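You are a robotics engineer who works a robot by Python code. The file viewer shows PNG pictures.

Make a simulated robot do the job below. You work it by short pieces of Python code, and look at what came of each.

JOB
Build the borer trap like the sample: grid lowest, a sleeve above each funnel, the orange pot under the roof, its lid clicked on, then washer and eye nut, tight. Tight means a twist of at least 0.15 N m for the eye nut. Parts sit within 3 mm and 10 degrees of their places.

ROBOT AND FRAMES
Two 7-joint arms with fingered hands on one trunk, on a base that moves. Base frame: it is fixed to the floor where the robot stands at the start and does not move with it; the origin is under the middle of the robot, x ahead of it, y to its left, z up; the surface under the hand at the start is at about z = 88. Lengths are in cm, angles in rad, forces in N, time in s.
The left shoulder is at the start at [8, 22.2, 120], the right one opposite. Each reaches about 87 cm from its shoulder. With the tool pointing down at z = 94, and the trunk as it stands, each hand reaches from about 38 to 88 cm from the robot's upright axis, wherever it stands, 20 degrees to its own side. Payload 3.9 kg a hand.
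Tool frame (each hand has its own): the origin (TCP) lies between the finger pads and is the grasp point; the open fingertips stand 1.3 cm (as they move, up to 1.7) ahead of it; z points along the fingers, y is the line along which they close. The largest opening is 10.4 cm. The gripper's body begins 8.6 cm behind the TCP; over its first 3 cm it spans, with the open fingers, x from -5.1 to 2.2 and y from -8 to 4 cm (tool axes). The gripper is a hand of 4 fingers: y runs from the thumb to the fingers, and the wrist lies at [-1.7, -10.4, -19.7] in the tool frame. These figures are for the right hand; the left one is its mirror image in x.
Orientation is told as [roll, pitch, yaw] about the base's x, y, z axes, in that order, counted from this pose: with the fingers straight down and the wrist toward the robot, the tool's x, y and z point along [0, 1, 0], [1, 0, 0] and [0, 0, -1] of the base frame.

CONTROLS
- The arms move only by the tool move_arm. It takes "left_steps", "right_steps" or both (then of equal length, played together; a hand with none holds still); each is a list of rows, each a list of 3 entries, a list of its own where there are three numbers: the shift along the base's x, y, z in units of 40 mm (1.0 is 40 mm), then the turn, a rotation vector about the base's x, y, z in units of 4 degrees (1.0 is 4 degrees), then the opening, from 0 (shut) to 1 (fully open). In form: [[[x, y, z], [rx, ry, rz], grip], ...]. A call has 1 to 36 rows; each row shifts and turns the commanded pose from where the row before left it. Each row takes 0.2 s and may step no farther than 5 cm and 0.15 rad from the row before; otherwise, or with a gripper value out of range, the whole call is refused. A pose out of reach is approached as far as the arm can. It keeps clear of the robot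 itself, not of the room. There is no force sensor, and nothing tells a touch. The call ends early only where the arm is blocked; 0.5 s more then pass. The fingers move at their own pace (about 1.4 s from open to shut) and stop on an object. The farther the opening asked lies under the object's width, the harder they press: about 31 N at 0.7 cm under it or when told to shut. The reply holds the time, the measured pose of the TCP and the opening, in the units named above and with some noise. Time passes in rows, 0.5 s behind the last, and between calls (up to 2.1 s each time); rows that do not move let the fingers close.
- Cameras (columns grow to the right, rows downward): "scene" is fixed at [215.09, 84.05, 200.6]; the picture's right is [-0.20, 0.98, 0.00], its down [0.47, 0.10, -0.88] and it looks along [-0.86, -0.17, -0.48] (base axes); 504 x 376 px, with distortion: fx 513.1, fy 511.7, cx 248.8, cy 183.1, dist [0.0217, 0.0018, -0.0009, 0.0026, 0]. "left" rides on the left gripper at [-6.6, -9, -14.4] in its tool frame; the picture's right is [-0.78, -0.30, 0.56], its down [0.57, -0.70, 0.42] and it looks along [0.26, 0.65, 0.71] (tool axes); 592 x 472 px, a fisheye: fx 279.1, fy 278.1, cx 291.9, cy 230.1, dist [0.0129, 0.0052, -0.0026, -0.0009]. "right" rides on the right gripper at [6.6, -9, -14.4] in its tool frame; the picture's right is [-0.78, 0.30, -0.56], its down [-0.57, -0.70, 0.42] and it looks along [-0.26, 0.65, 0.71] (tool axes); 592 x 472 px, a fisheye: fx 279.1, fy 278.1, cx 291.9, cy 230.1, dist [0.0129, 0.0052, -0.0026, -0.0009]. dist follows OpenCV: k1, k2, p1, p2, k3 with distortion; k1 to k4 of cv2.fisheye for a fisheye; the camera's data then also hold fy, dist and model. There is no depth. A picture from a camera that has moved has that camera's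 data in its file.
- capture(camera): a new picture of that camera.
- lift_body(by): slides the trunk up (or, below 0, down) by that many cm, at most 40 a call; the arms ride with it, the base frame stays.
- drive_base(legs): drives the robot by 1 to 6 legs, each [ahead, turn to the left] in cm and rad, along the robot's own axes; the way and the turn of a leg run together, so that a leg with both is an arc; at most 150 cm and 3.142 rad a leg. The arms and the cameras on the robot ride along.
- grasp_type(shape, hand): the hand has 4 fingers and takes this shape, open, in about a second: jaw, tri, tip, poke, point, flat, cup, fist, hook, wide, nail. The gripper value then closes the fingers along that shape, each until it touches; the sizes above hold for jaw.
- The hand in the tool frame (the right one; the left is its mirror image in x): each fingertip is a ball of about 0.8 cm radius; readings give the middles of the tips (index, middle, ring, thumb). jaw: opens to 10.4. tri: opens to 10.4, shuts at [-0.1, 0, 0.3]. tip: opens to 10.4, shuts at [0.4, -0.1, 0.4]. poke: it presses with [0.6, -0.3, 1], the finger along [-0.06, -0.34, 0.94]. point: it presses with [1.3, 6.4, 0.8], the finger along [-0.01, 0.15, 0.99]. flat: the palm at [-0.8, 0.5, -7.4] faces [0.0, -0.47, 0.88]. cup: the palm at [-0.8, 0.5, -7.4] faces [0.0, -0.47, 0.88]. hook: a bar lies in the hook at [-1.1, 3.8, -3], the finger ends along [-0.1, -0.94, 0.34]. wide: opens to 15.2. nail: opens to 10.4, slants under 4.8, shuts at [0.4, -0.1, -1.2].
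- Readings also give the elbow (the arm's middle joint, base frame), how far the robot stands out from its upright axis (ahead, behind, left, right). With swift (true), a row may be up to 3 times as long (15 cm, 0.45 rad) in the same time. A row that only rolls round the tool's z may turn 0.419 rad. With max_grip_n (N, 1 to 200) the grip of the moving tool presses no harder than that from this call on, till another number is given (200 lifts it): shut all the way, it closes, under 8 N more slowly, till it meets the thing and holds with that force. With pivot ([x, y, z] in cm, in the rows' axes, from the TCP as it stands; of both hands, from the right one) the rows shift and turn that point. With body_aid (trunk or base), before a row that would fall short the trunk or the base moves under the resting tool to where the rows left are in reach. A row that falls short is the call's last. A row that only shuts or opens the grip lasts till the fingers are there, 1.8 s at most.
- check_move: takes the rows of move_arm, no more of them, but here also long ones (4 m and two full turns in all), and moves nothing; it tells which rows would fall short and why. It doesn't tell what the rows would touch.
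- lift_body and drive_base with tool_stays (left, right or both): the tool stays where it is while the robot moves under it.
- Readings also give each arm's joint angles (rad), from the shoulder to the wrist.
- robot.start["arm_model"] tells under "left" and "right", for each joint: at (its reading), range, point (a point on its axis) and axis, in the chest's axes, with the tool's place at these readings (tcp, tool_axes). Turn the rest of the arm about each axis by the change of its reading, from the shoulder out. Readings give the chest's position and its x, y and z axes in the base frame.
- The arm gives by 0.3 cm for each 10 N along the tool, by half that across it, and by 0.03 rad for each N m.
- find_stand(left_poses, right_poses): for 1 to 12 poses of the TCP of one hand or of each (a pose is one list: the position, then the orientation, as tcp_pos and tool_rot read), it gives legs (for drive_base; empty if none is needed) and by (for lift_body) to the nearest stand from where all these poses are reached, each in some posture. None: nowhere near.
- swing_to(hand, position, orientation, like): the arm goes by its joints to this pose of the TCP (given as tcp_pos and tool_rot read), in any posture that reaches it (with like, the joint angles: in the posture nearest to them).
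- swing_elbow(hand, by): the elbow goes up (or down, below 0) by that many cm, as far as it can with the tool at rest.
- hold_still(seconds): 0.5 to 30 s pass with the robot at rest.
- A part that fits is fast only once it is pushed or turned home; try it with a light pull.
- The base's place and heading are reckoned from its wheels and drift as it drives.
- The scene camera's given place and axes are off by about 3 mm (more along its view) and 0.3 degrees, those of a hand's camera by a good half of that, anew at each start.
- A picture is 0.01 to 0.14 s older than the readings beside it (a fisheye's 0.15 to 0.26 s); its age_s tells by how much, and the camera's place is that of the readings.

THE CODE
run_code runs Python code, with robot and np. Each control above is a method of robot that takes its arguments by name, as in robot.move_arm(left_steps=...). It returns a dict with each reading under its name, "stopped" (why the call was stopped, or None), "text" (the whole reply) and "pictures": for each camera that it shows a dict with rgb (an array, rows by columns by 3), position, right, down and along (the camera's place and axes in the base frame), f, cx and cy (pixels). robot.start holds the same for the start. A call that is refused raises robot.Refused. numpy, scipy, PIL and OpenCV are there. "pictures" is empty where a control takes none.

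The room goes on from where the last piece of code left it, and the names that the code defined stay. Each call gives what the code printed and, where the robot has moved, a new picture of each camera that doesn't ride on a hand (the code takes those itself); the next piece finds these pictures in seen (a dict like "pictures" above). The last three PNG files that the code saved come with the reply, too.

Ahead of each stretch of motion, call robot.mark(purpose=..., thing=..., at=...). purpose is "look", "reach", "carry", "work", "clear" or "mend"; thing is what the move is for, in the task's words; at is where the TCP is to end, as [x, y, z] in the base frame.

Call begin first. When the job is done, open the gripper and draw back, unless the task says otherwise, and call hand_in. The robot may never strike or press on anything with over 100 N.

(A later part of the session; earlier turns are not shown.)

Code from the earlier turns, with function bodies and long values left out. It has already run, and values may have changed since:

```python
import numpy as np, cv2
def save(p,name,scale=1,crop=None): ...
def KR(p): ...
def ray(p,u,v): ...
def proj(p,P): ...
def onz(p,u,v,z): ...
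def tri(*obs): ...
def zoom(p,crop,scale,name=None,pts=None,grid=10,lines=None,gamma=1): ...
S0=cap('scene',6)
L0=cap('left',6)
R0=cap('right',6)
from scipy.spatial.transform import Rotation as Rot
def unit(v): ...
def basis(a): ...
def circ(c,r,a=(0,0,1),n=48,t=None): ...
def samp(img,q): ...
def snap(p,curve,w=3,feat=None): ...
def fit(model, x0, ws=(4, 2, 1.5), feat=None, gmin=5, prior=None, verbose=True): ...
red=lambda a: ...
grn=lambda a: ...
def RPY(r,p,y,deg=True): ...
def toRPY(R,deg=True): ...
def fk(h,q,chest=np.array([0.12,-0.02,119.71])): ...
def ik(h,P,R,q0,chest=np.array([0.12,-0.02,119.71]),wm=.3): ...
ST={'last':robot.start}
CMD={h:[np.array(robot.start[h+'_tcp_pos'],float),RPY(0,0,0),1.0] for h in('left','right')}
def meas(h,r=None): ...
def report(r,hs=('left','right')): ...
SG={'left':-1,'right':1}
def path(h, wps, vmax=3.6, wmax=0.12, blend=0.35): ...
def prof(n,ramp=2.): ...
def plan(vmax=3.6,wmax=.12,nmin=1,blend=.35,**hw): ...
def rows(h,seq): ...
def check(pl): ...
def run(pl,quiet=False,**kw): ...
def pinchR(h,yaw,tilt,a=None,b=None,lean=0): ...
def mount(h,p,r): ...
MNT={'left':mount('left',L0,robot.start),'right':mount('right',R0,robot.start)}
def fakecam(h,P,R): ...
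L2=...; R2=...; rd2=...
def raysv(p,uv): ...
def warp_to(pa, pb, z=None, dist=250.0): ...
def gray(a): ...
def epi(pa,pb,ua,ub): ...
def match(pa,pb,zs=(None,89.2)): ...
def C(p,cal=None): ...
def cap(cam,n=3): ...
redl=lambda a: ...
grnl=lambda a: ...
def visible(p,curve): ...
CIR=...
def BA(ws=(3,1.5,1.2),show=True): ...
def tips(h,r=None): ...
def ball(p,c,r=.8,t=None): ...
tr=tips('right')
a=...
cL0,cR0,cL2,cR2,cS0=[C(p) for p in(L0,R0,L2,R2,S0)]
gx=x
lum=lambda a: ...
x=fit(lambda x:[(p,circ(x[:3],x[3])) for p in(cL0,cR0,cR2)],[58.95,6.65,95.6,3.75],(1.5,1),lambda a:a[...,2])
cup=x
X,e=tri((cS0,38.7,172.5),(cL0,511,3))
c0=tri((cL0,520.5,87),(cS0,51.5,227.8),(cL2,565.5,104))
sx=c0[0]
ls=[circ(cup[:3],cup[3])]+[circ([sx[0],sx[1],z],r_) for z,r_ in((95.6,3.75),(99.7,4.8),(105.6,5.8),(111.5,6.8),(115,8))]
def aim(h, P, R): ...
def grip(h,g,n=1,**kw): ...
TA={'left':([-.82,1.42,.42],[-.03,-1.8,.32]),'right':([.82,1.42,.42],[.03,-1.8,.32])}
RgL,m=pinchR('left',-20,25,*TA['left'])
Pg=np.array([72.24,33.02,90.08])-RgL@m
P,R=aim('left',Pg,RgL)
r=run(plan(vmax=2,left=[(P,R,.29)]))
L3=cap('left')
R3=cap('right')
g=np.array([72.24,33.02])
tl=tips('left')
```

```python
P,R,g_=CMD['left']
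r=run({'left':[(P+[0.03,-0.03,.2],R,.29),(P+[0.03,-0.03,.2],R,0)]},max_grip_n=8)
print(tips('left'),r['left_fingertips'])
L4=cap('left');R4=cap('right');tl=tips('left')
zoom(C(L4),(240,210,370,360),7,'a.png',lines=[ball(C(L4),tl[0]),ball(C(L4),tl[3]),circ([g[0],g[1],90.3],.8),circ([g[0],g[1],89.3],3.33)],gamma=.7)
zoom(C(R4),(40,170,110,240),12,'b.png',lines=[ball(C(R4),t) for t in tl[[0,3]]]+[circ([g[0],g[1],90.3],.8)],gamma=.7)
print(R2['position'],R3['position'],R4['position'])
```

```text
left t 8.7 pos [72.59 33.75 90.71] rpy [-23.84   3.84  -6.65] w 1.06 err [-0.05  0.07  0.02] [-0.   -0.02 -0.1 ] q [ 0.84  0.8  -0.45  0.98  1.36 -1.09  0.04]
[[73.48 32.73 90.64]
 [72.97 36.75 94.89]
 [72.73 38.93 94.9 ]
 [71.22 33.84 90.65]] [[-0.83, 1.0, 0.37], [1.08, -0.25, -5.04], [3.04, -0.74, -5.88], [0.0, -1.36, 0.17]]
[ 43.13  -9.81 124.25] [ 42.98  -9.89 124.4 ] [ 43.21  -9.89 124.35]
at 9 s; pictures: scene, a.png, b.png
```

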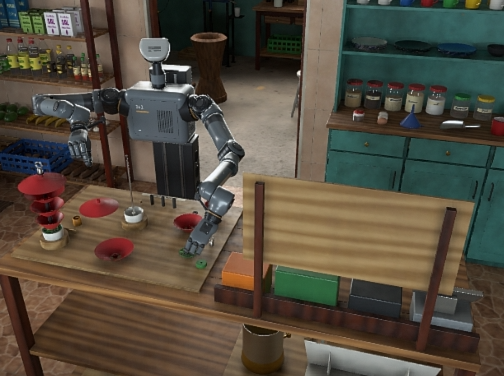

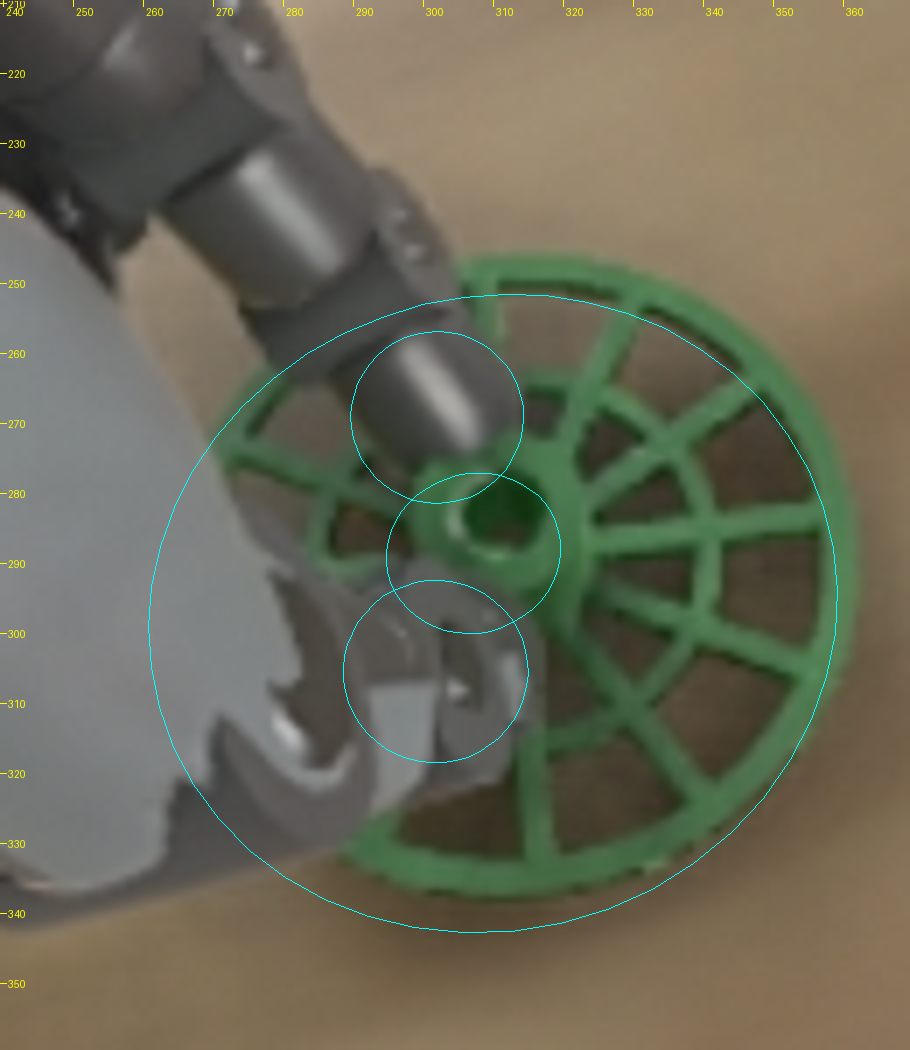

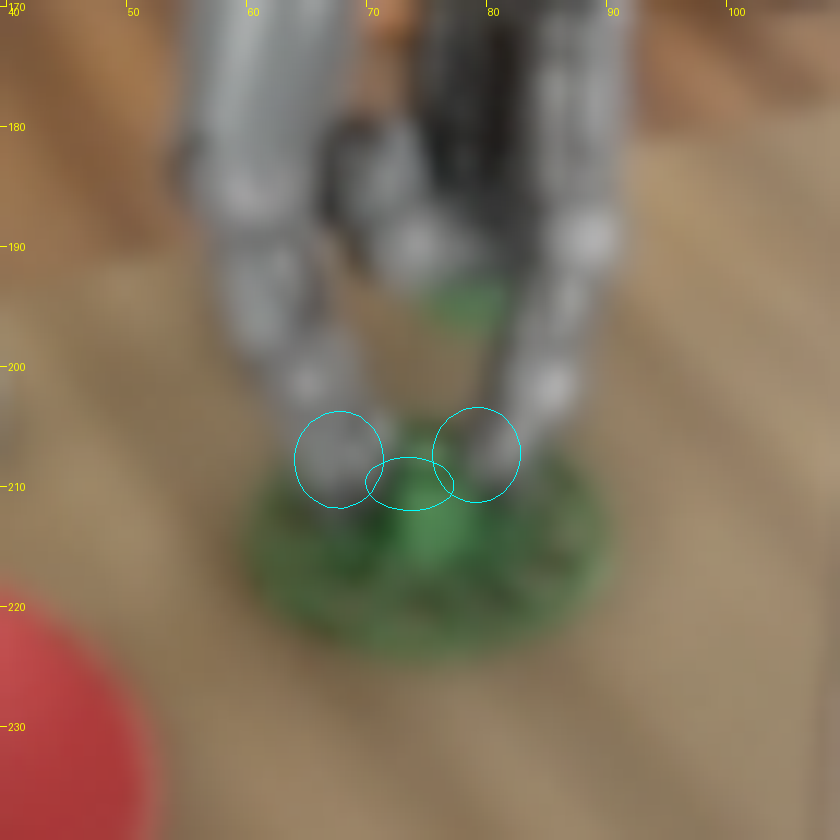

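```python
def shift(pa,pb,box):
    x0,y0,x1,y1=box;a=gray(pa['rgb']).astype(np.float32);b=gray(pb['rgb']).astype(np.float32)
    W=np.array([[1,0,x0],[0,1,y0]],np.float32)
    cc,W=cv2.findTransformECC(a[y0:y1,x0:x1],b,W,cv2.MOTION_TRANSLATION,(3,100,1e-6),None,3)
    return W[:,2]-[x0,y0]
for a,b in((R2,R3),(R2,R4)):
    print([shift(a,b,bx).round(2).tolist() for bx in((60,280,150,380),(300,50,430,150),(150,225,230,285),(240,385,280,425),(100,135,140,200))])
    print('  pred',(proj(b,[[58.95,6.7,95],[300,100,150],[80,8,92]])-proj(a,[[58.95,6.7,95],[300,100,150],[80,8,92]])).round(2).tolist())
for p in(R2,R3,R4):print(p['rd']['right_tcp_pos'],p['rd']['right_tool_rot'],p['rd']['right_joint angles'],p['rd']['chest position'],p['position'],Rot.from_matrix(KR(p)[1]@KR(R2)[1].T).as_rotvec(degrees=True))
for p in(L2,L3,L4):
    rd=p['rd'];P,R,_=fk('left',rd['left_joint angles'],np.array(rd['chest position']));print(rd['left_tcp_pos'],P,toRPY(R),toRPY(meas('left',rd)[1]),mount('left',p,rd)[0])
for p in(R2,R3,R4):
    rd=p['rd'];P,R,_=fk('right',rd['right_joint angles'],np.array(rd['chest position']));print(rd['right_tcp_pos'],P,toRPY(R),toRPY(meas('right',rd)[1]),mount('right',p,rd)[0])
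print(MNT['left'][0],MNT['right'][0])
```

```text
[[0.97, -0.0], [0.04, -0.05], [0.49, 0.02], [0.64, -0.26], [0.61, 0.21]]
  pred [[0.64, -0.1], [-0.17, 0.11], [0.11, 0.13]]
[[0.64, 0.01], [0.13, -0.32], [0.47, -0.13], [0.67, -0.2], [0.41, -0.05]]
  pred [[-0.39, -0.21], [0.26, -0.66], [-0.26, -0.33]]
[57.87, -10.07, 114.08] [0.259, -0.436, 0.176] [0.984, 1.382, -0.656, 2.053, -2.04, 0.841, -2.21] [0.11, 0.0, 119.71] [ 43.13  -9.81 124.25] [0. 0. 0.]
[57.84, -10.11, 114.13] [0.261, -0.436, 0.176] [0.986, 1.381, -0.656, 2.051, -2.039, 0.843, -2.211] [-0.07, -0.12, 119.85] [ 42.98  -9.89 124.4 ] [ 0.01  0.03 -0.07]
[57.91, -10.1, 114.1] [0.261, -0.434, 0.176] [0.986, 1.381, -0.656, 2.051, -2.037, 0.843, -2.211] [0.03, 0.02, 119.7] [ 43.21  -9.89 124.35] [0.14 0.09 0.  ]
[72.03, 33.29, 96.42] [72.15 33.26 96.46] [-24.33   3.51  -6.82] [-24.41   3.55  -6.7 ] [ -6.52  -9.08 -14.35]
[72.45, 33.68, 90.59] [72.44 33.54 90.74] [-23.86   3.8   -6.7 ] [-23.84   3.78  -6.65] [ -6.6   -9.07 -14.31]
[72.59, 33.75, 90.71] [72.62 33.65 90.66] [-23.91   3.79  -6.68] [-23.84   3.84  -6.65] [ -6.63  -9.08 -14.3 ]
[57.87, -10.07, 114.08] [ 58.   -10.03 113.96] [ 14.88 -24.9   10.08] [ 14.84 -24.98  10.08] [  6.67  -8.82 -14.09]
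[57.84, -10.11, 114.13] [ 57.86 -10.17 114.17] [ 14.86 -24.89  10.03] [ 14.95 -24.98  10.08] [  6.72  -8.89 -14.22]
[57.91, -10.1, 114.1] [ 57.93 -10.   114.02] [ 14.95 -24.82  10.02] [ 14.95 -24.87  10.08] [  6.65  -8.79 -14.13]
[ -6.56  -9.07 -14.33] [  6.74  -8.82 -14.36]
at 9 s; pictures: none, as the robot has not moved
```

```python
def nomM(h):
    s=SG[h];M=np.mean([mount(h,p,p['rd'])[1] for p in((L2,L3,L4) if h=='left' else (R2,R3,R4))]+[MNT[h][1]],0);U,_,Vt=np.linalg.svd(M);return np.array([6.6*s,-9,-14.37]),U@Vt
NOM={h:nomM(h) for h in SG}
L0['rd']=robot.start;R0['rd']=robot.start
def toolpose(p):
    h=p['cam'];P,R=meas(h,p['rd']);t,M=NOM[h];Rc=KR(p)[1];R2=Rc.T@M;P2=p['position']-R2@t
    Rm=Rot.from_matrix([R,R2]).mean().as_matrix();return (P+P2)/2,Rm
def camat(p,P,R,cal=None):
    t,M=NOM[p['cam']];Rc=M@R.T;q=dict(p);q.update(position=P+R@t,right=Rc[0],down=Rc[1],along=Rc[2]);q=C(q,cal);q['P']=P;q['R']=R;return q
def B(p,cal=None): return C(p,cal) if p['cam']=='scene' else camat(p,*toolpose(p),cal)
def btips(q): return q['P']+np.array(q['rd'][q['cam']+'_fingertips'])@q['R'].T
for p in(L2,L3,L4):
    q=B(p);x=fit(lambda x:[(q,circ([x[0],x[1],89.3],x[2],t=np.linspace(-3.0,.6,40)))],[72.4 if p is L4 else 72.24,32.8 if p is L4 else 33.,3.33],(5,2,1),grnl);t=btips(q)
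    print(x,'tips mid',(t[0]+t[3])/2,q['P'],meas('left',p['rd'])[0])
zoom(q,(240,210,370,360),7,'a.png',lines=[ball(q,t[0]),ball(q,t[3]),circ([x[0],x[1],90.3],.8),circ([x[0],x[1],89.3],x[2])],gamma=.7)
```

```text
n 38 med res 0.07
[72.27 32.95  3.32] tips mid [71.61 32.8  96.31] [71.99 33.33 96.39] [72.03 33.29 96.42]
   n 35 med res 0.11
[72.22 32.95  3.3 ] tips mid [72.26 33.1  90.43] [72.42 33.68 90.57] [72.45 33.68 90.59]
   n 33 med res 0.23
[72.55 32.73  3.4 ] tips mid [72.31 33.25 90.62] [72.55 33.72 90.69] [72.59 33.75 90.71]
at 9 s; pictures: a.png
```

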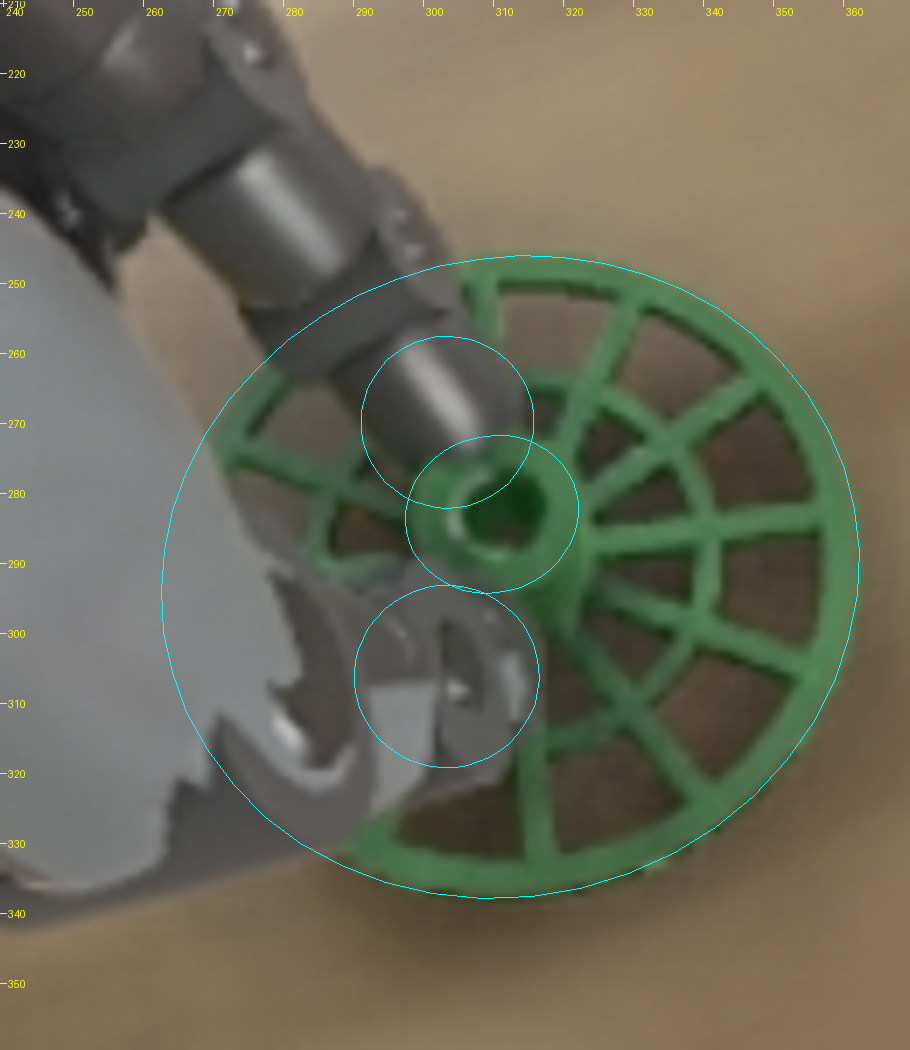

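```python
def ax(x): return unit([x[3],x[4],1.])
tt=np.linspace(-3.0,.6,40)
def gridmodel(q,qr=None):
    def f(x):
        a=ax(x);o=[(q,circ(x[:3],3.31,a,t=tt),grnl),(q,circ(x[:3],3.03,a,t=tt),grnl),(q,circ(x[:3]+a*1.0,.42,a,n=16),lambda a:a[...,1]*.5)]
        return o
    return f
for p,x0 in((L3,[72.22,32.95,89.3,0,0]),(L4,[72.3,32.9,89.7,0,0])):
    q=B(p);x=fit(gridmodel(q),x0,(2,1.5,1),gmin=3);print(x)
qr=B(R4)
ls=[c for _,c,_ in gridmodel(q)(x)]+[circ(x[:3]+ax(x),.8,ax(x))]
zoom(q,(240,210,370,360),7,'a.png',lines=ls,gamma=.7)
zoom(qr,(40,170,110,240),12,'b.png',lines=ls,gamma=.7)
print(shift(R3,R4,(55,212,95,230)))
```

```text
n 78 med res 0.36
[72.37 32.88 88.9  -0.04 -0.01]
   n 76 med res 0.35
[72.46 32.72 89.4  -0.05  0.02]
[0.7  0.34]
at 9 s; pictures: a.png, b.png
```

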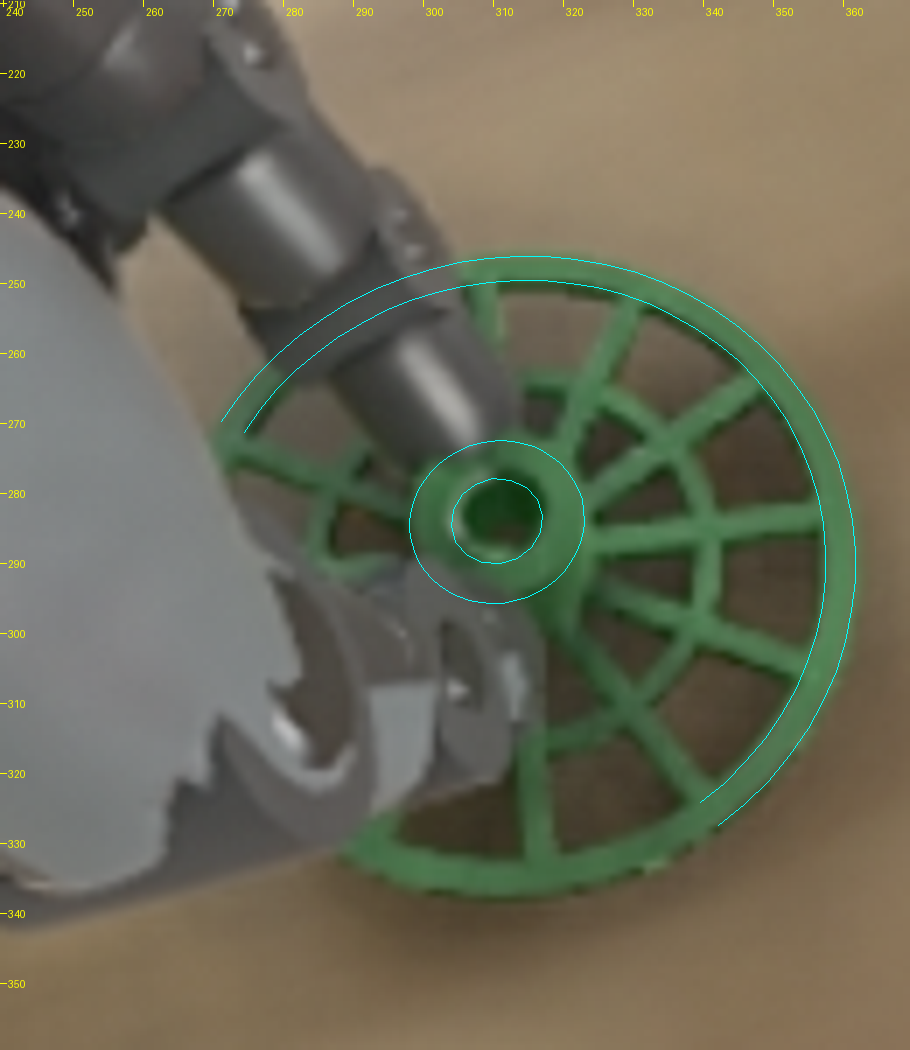

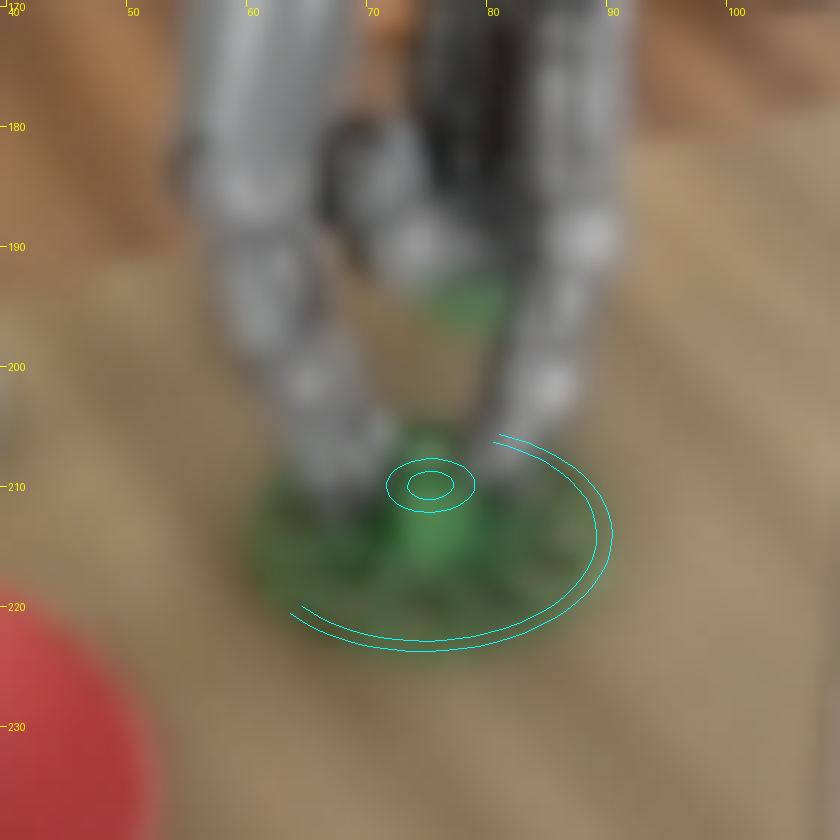

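```python
q=B(L4);tt=np.linspace(-3.3,-.4,40)
x=fit(lambda x:[(q,circ([x[0],x[1],89.3],3.31,t=tt))],[72.5,32.7],(3,1.5,1),grnl);t=btips(q);mid=(t[0]+t[3])/2
print(x,mid)
d=np.array([x[0]-mid[0],x[1]-mid[1],-.42]);print(d)
P,R,g_=CMD['left']
robot.mark(purpose='mend',thing='grid (pinch off centre)',at=list(P+d))
r=run({'left':[(P,R,.27),(P+d*[.6,.6,.3],R,.27),(P+d,R,.27)]})
L5=cap('left');q=B(L5);t=btips(q)
x=fit(lambda x:[(q,circ([x[0],x[1],89.3],3.31,t=tt))],[72.5,32.7],(3,1.5,1),grnl);print(x,t[[0,3]],(t[0]+t[3])/2)
zoom(q,(240,210,370,360),7,'a.png',lines=[ball(q,t[0]),ball(q,t[3]),circ([x[0],x[1],90.4],.8),circ([x[0],x[1],89.3],3.31)],gamma=.7)
R5=cap('right');zoom(B(R5),(40,170,110,240),12,'b.png',gamma=.7)
```

```text
n 35 med res 0.41
[72.52 32.63] [72.31 33.25 90.62]
[ 0.2  -0.62 -0.42]
left t 10.7 pos [72.81 33.09 90.52] rpy [-23.72   3.78  -6.65] w 2.76 err [-0.03  0.04  0.25] [ 0.1  -0.09 -0.1 ] q [ 0.84  0.79 -0.46  0.98  1.36 -1.08  0.04]
   n 25 med res 0.37
[72.51 32.54] [[74.7  31.93 90.4 ]
 [70.44 33.23 90.37]] [72.57 32.58 90.39]
at 11 s; pictures: scene, a.png, b.png
```

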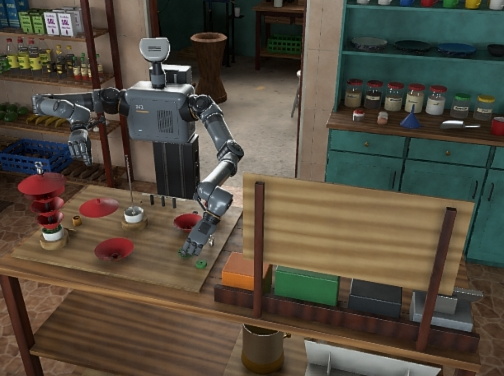

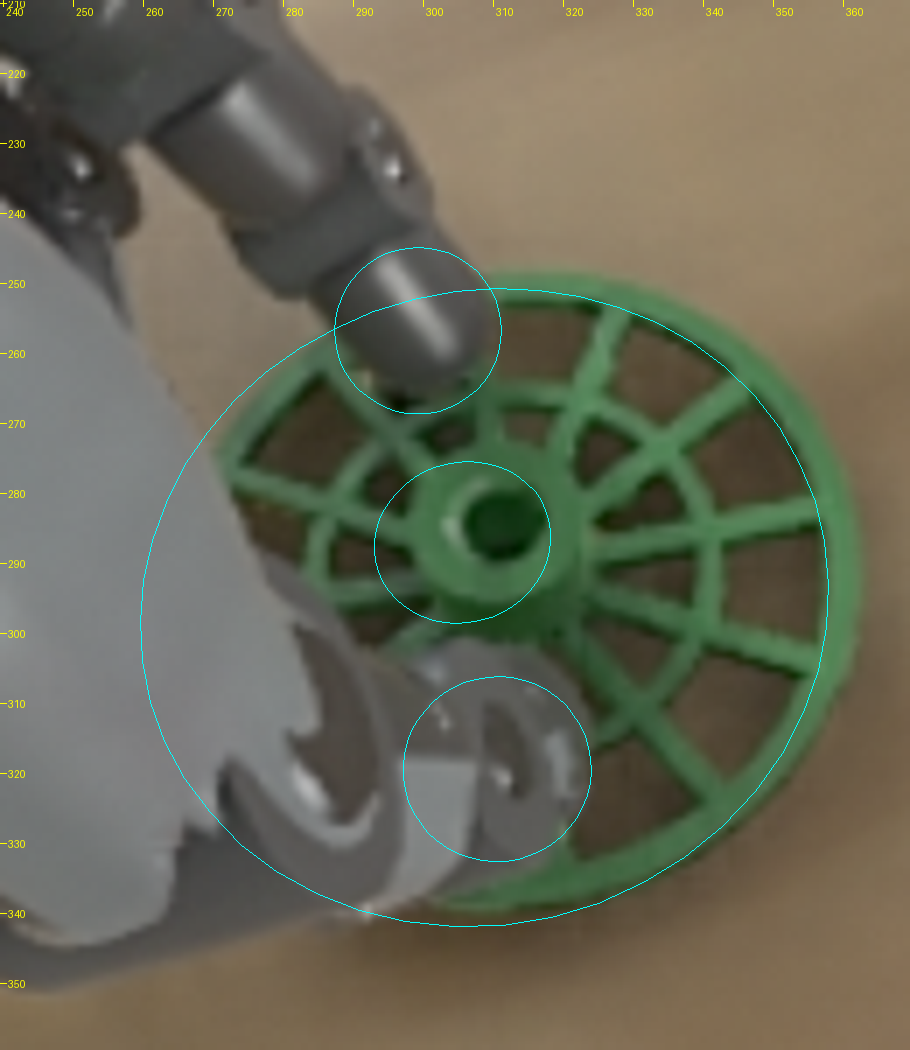

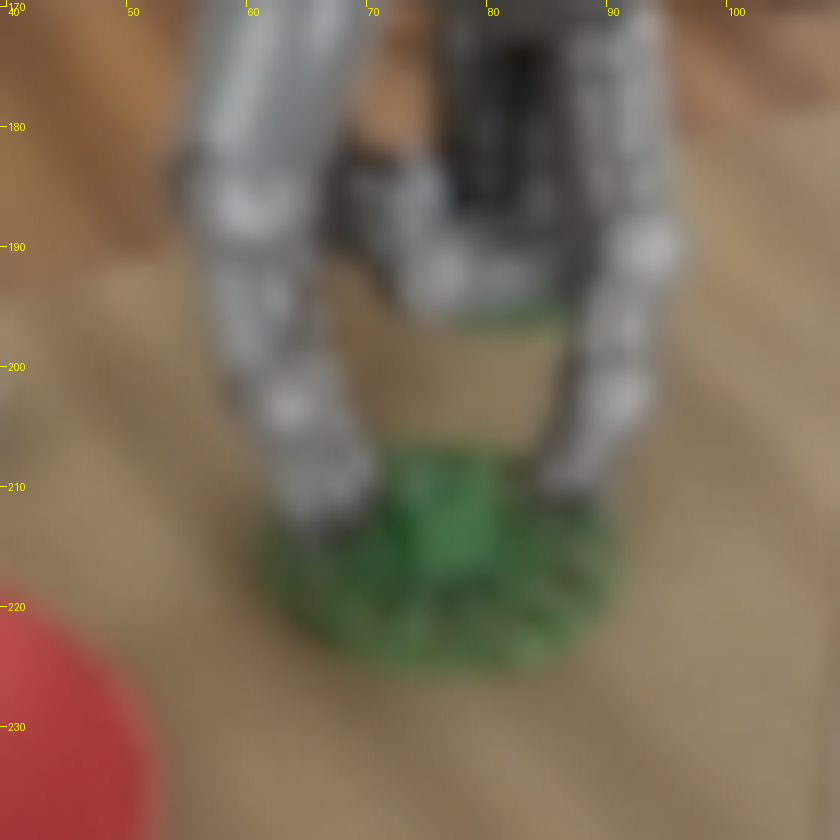

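```python
def rotabout(P,R,c,rv):
    Q=Rot.from_rotvec(rv,degrees=True).as_matrix();return c+Q@(P-c),Q@R
q=B(L5);t=btips(q)
x=fit(lambda x:[(q,circ([x[0],x[1],89.4],3.3,t=tt))],[72.55,32.25],(3,1.5,1),grnl);print(x, onz(q,310,284.3,90.5))
midc=q['P']+q['R']@np.array([-.42,-.18,.3]);d=np.r_[x-midc[:2],0];print(midc,d)
P,R,g_=CMD['left']
lat=np.array([np.sin(np.radians(20)),np.cos(np.radians(20)),0])
P1=P+[0,0,.42]
P2,R2_=rotabout(P1+d,R,np.r_[x,90.5]-2.0*np.array([.94,-.34,0]),lat*5)
r=run({'left':[(P1,R,.27),(P1,R,.27),(P1+d,R,.27),(P2,R2_,.27)]})
L6=cap('left');q=B(L6);t=btips(q)
x=fit(lambda x:[(q,circ([x[0],x[1],89.4],3.3,t=tt))],x,(3,1.5,1),grnl);print(x,t[[0,3]],q['P']+q['R']@np.array([-.42,-.18,.3]))
zoom(q,(240,210,370,360),7,'a.png',lines=[ball(q,t[0]),ball(q,t[3]),circ([x[0],x[1],90.5],.8),circ([x[0],x[1],89.4],3.3)],gamma=.7)
R6=cap('right');zoom(B(R6),(40,170,110,240),12,'b.png',gamma=.7)
```

```text
n 40 med res 0.1
[72.49 32.2 ] [72.48 32.23 90.5 ]
[72.51 32.67 90.43] [-0.02 -0.46  0.  ]
left t 12.0 pos [72.82 32.43 90.71] rpy [-22.98   8.31  -6.53] w 2.77 err [-0.01 -0.15  0.21] [-0.36 -0.37 -0.06] q [ 0.92  0.76 -0.5   0.89  1.33 -1.15  0.06]
   n 22 med res 0.26
[72.45 32.03] [[74.59 31.23 90.33]
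 [70.53 32.66 90.65]] [72.57 32.03 90.58]
at 12 s; pictures: scene, a.png, b.png
```

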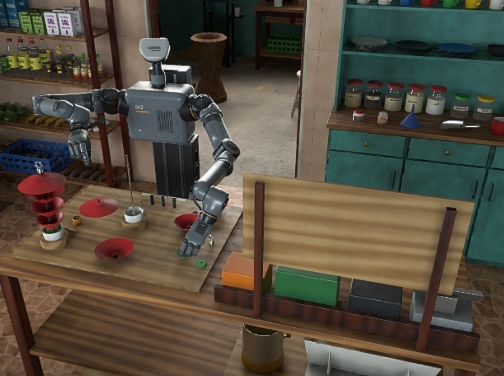

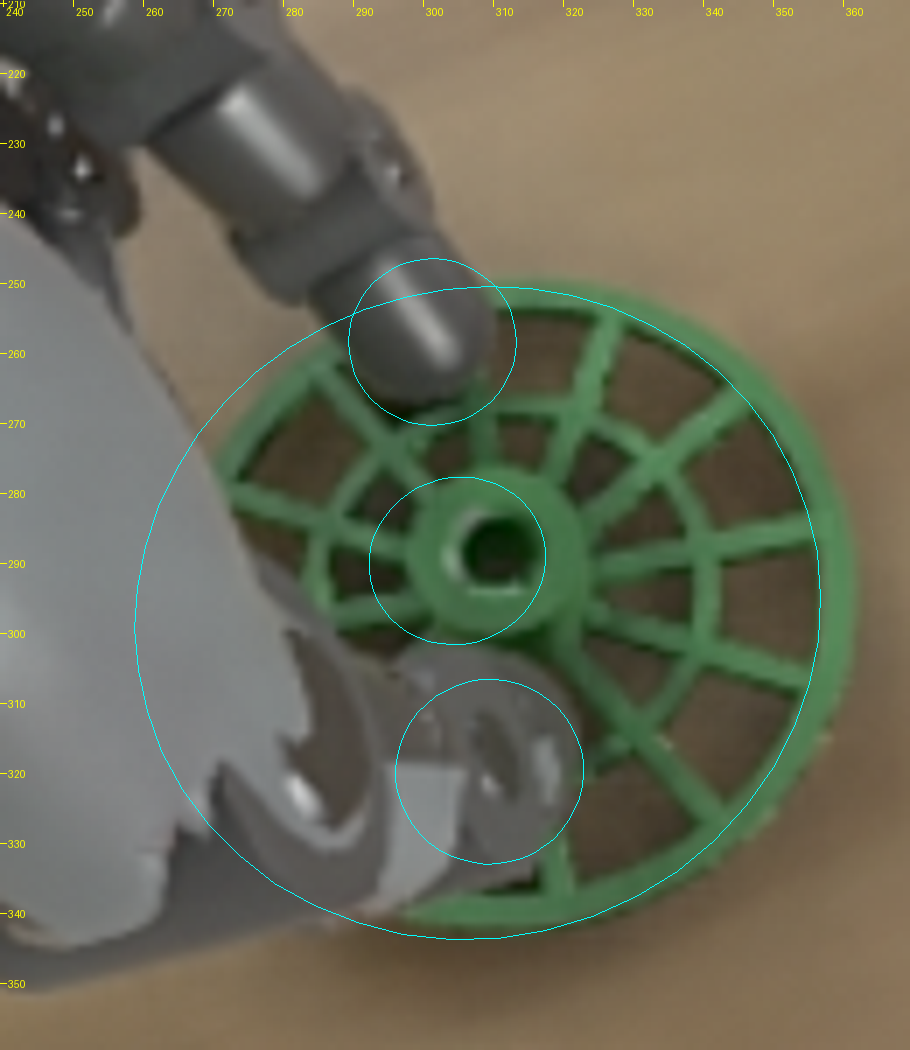

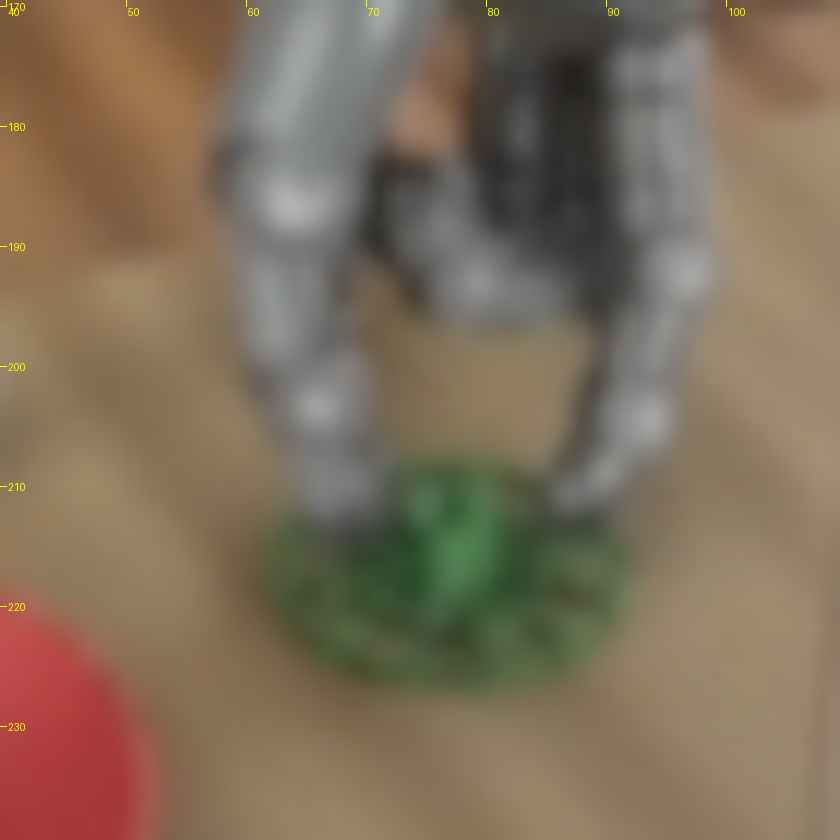

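```python
def gridxy(q):
    x=fit(lambda x:[(q,circ([x[0],x[1],89.4],3.3,t=tt))],onz(q,309.5,288.5,90.5)[:2],(3,1.5,1),grnl);return x
q=B(L6);x=gridxy(q);midc=q['P']+q['R']@np.array([-.42,-.18,.3]);d=np.r_[x-midc[:2],0];print(x,midc,d)
P,R,g_=CMD['left'];P1=P+[0,0,.7]
r=run({'left':[(P1,R,.27),(P1,R,.27),(P1+d,R,.27)]})
L7=cap('left');q=B(L7);t=btips(q)
x=fit(lambda x:[(q,circ([x[0],x[1],89.4],3.3,t=tt))],x,(3,1.5,1),grnl);print(x,t[[0,3]],q['P']+q['R']@np.array([-.42,-.18,.3]),r['left_fingertips'])
zoom(q,(240,210,370,360),7,'a.png',lines=[ball(q,t[0]),ball(q,t[3]),circ([x[0],x[1],90.5],.8),circ([x[0],x[1],89.4],3.3)],gamma=.7)
R7=cap('right');zoom(B(R7),(40,170,110,240),12,'b.png',gamma=.7)
```

```text
n 40 med res 0.07
[72.36 31.7 ] [72.57 32.03 90.58] [-0.21 -0.33  0.  ]
left t 12.9 pos [72.7  32.24 91.09] rpy [-22.8    8.42  -6.53] w 2.84 err [ 0.08 -0.01 -0.11] [-0.18 -0.28 -0.09] q [ 0.9   0.78 -0.49  0.94  1.33 -1.16  0.1 ]
   n 40 med res 0.06
[72.25 31.45] [[74.54 31.1  90.76]
 [70.28 32.45 91.07]] [72.33 31.82 90.99] [[-0.89, 2.11, 0.38], [1.04, -0.39, -4.6], [2.97, -0.73, -5.54], [0.03, -2.27, 0.36]]
at 13 s; pictures: scene, a.png, b.png
```

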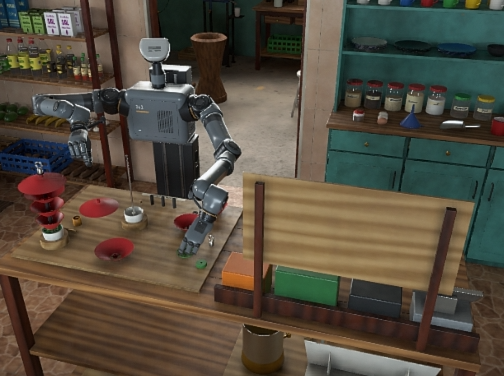

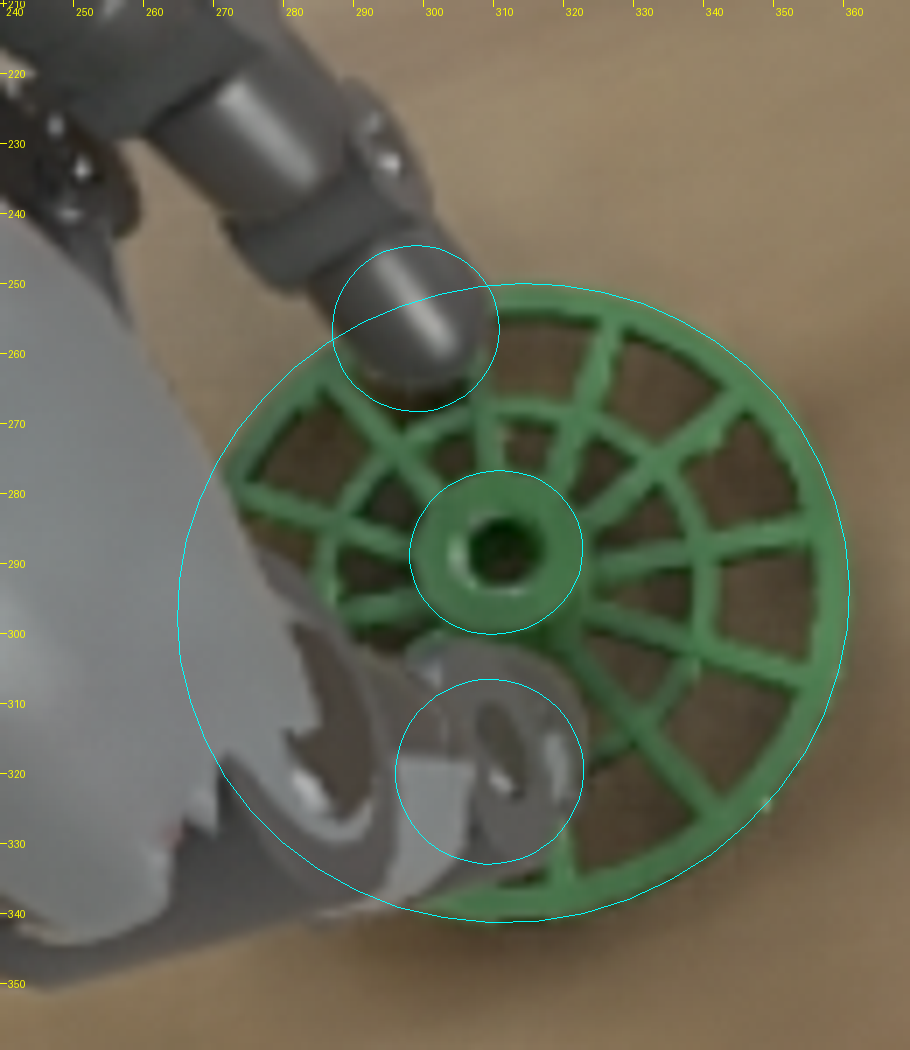

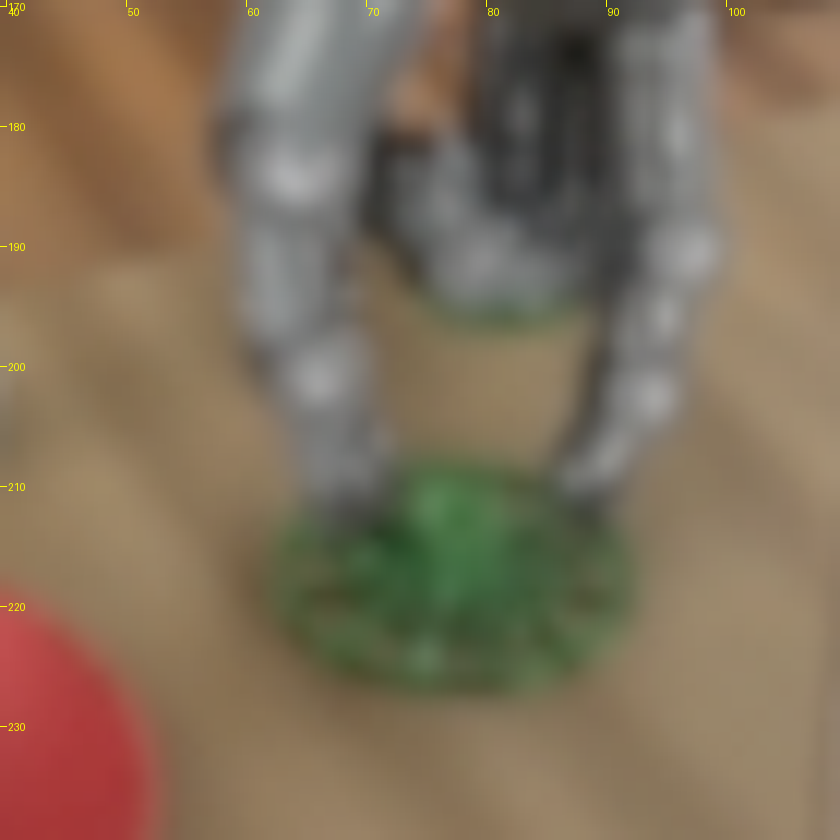

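```python
P,R,g_=CMD['left'];d=np.array([-.1,-.4,0]);P1=P+d;P2=P1-[0,0,.18]
r=run({'left':[(P1,R,.27),(P2,R,.27),(P2,R,0)]},max_grip_n=10)
L8=cap('left');q=B(L8);t=btips(q)
x=gridxy(q);print(x,t[[0,3]],(t[0]+t[3])/2,r['left_fingertips'])
zoom(q,(240,210,370,360),7,'a.png',lines=[ball(q,t[0]),ball(q,t[3]),circ([x[0],x[1],90.5],.8),circ([x[0],x[1],89.4],3.3)],gamma=.7)
R8=cap('right');zoom(B(R8),(40,170,110,240),12,'b.png',gamma=.7)
```

```text
left t 15.1 pos [72.45 31.75 91.19] rpy [-22.92   8.31  -6.53] w 0.81 err [-0.07 -0.1   0.17] [-0.3  -0.38 -0.07] q [ 0.89  0.78 -0.49  0.96  1.32 -1.16  0.11]
   n 19 med res 0.29
[72.96 32.25] [[72.7  31.03 91.21]
 [71.57 31.78 91.16]] [72.14 31.4  91.18] [[-0.7, 0.34, 0.25], [1.1, -0.33, -5.18], [2.99, -0.71, -6.01], [-0.04, -0.85, 0.21]]
at 15 s; pictures: scene, a.png, b.png
```

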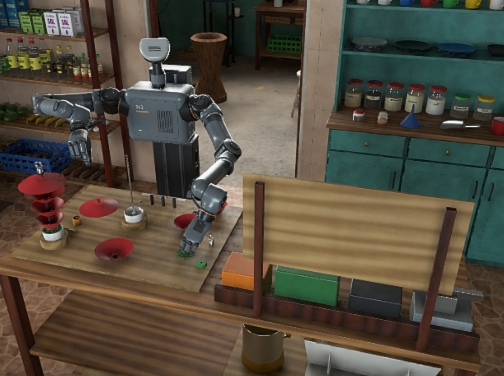

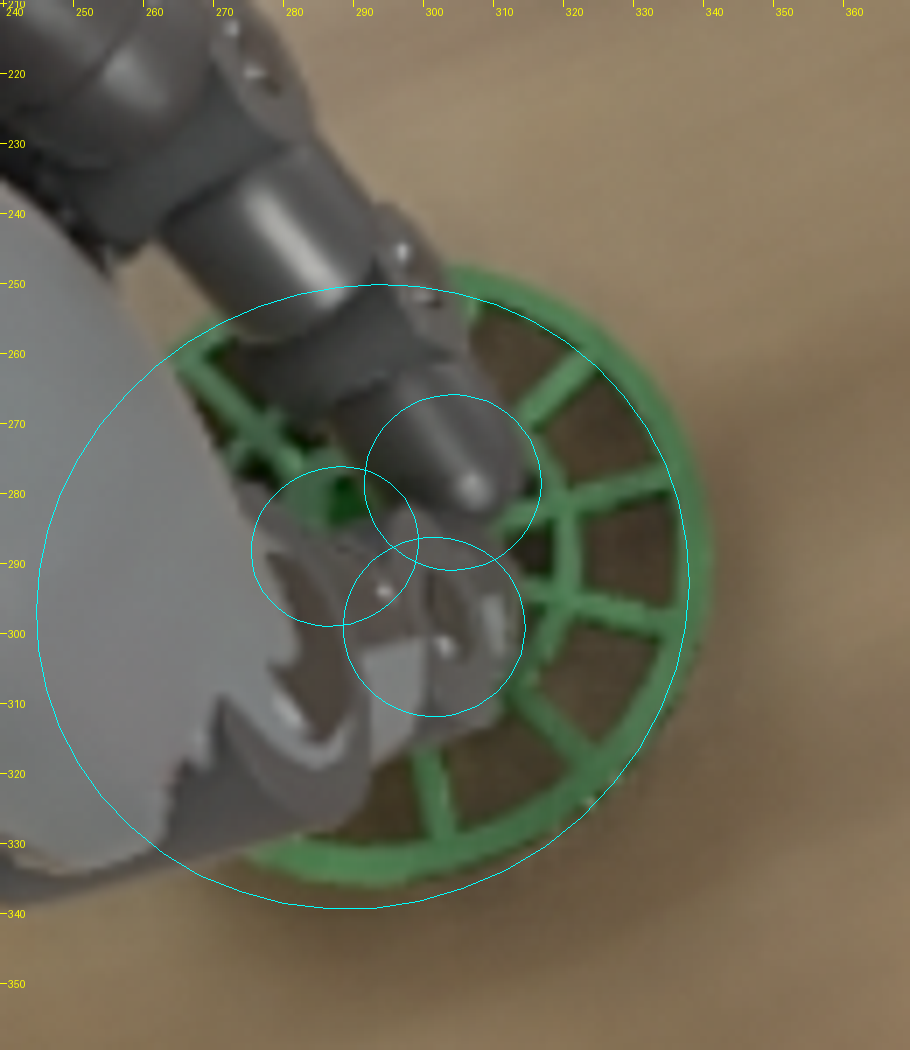

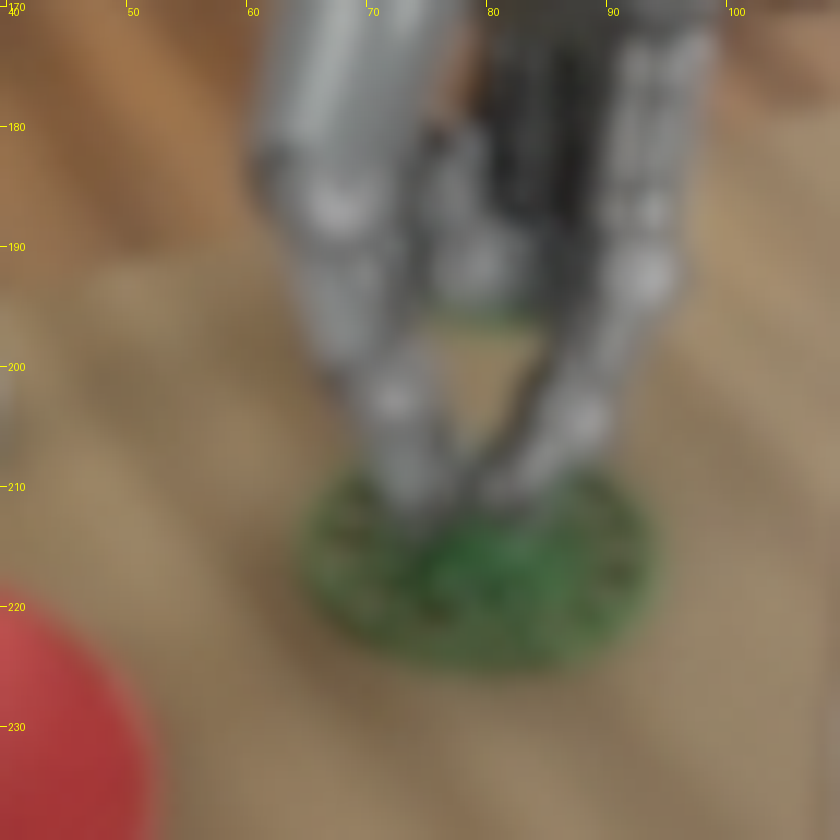

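```python
q=B(L8);tt2=np.linspace(-3.3,-.4,40)
x=fit(lambda x:[(q,circ([x[0],x[1],89.4],3.3,t=tt2))],onz(q,289.5,283,90.5)[:2],(3,1.5,1),grnl);print(x)
midc=q['P']+q['R']@np.array([-.42,-.18,.3]);right_=np.array([-.36,-.93,0])
d=np.r_[x-midc[:2],0]-.08*right_;print(midc,d)
P,R,g_=CMD['left'];P1=P+[0,0,.35]
r=run({'left':[(P1,R,.25),(P1,R,.25),(P1+d,R,.25)]})
L9=cap('left');q=B(L9);t=btips(q)
x=fit(lambda x:[(q,circ([x[0],x[1],89.4],3.3,t=tt2))],x,(3,1.5,1),grnl);print(x,t[[0,3]],q['P']+q['R']@np.array([-.42,-.18,.3]),r['left_fingertips'])
zoom(q,(240,210,370,360),7,'a.png',lines=[ball(q,t[0]),ball(q,t[3]),circ([x[0],x[1],90.5],.8),circ([x[0],x[1],89.4],3.3)],gamma=.7)
R9=cap('right');qr=B(R9);zoom(qr,(40,170,110,240),12,'b.png',gamma=.7,lines=[ball(qr,t[0]),ball(qr,t[3]),circ([x[0],x[1],90.5],.8),circ([x[0],x[1],89.4],3.3)])
```

```text
n 36 med res 0.06
[73.1  31.93]
[72.2  31.32 91.13] [0.93 0.68 0.  ]
left t 16.4 pos [73.3  32.43 91.23] rpy [-22.92   8.42  -6.53] w 2.64 err [-0.16 -0.1  -0.14] [-0.29 -0.27 -0.07] q [ 0.96  0.76 -0.53  0.85  1.36 -1.15  0.06]
   n 37 med res 0.09
[73.12 32.22] [[75.11 31.34 90.98]
 [71.1  32.67 91.31]] [73.06 31.99 91.14] [[-0.86, 1.93, 0.32], [1.02, -0.3, -4.68], [3.04, -0.67, -5.4], [0.04, -2.21, 0.24]]
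at 16 s; pictures: scene, a.png, b.png
```

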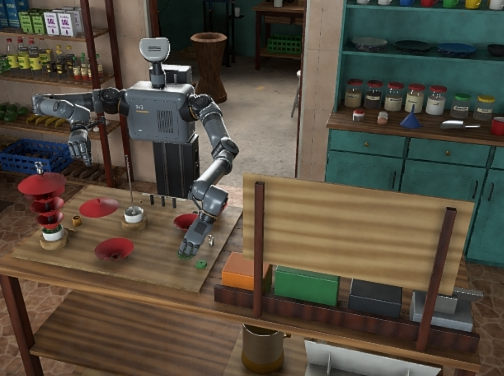

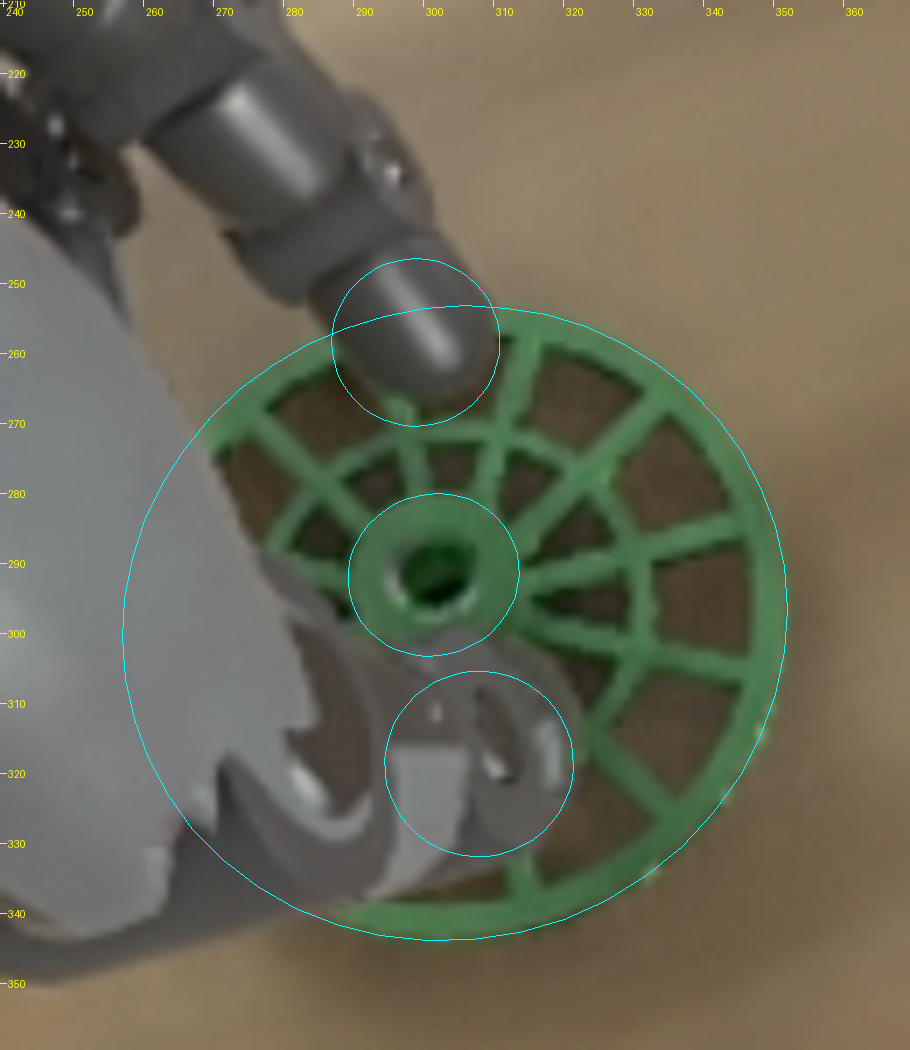

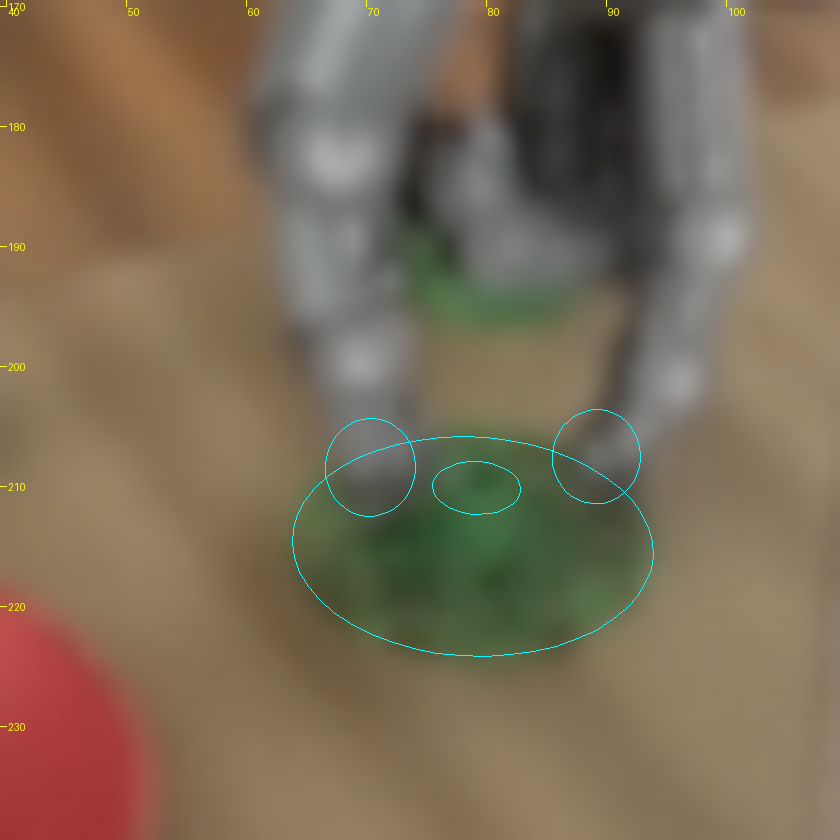

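```python
robot.mark(purpose='reach',thing='grid',at=[73.4,32.7,90.6])
P,R,g_=CMD['left'];P1=P+[.13,.27,0];P2=P1-[0,0,.72]
r=run({'left':[(P1,R,.25),(P1-[0,0,.3],R,.25),(P2,R,.25),(P2,R,.25),(P2,R,0)]},max_grip_n=8)
L10=cap('left');q=B(L10);t=btips(q)
x=fit(lambda x:[(q,circ([x[0],x[1],89.4],3.3,t=tt2))],x,(5,3,1.5,1),grnl);print(x,t[[0,3]],(t[0]+t[3])/2,r['left_fingertips'])
zoom(q,(240,210,370,360),7,'a.png',lines=[ball(q,t[0]),ball(q,t[3]),circ([x[0],x[1],90.5],.8),circ([x[0],x[1],89.4],3.3)],gamma=.7)
R10=cap('right');qr=B(R10);zoom(qr,(40,170,110,240),12,'b.png',gamma=.7)
```

```text
left t 18.1 pos [73.46 32.82 90.71] rpy [-22.8    8.31  -6.53] w 1.48 err [-0.13  0.02  0.06] [-0.19 -0.39 -0.09] q [ 0.97  0.74 -0.53  0.8   1.37 -1.14  0.02]
   n 40 med res 0.12
[73.08 32.24] [[74.28 31.91 90.46]
 [71.31 33.06 90.68]] [72.8  32.48 90.57] [[-0.76, 0.99, 0.4], [1.02, -0.3, -4.68], [3.04, -0.67, -5.4], [0.07, -2.09, 0.3]]
at 18 s; pictures: scene, a.png, b.png
```

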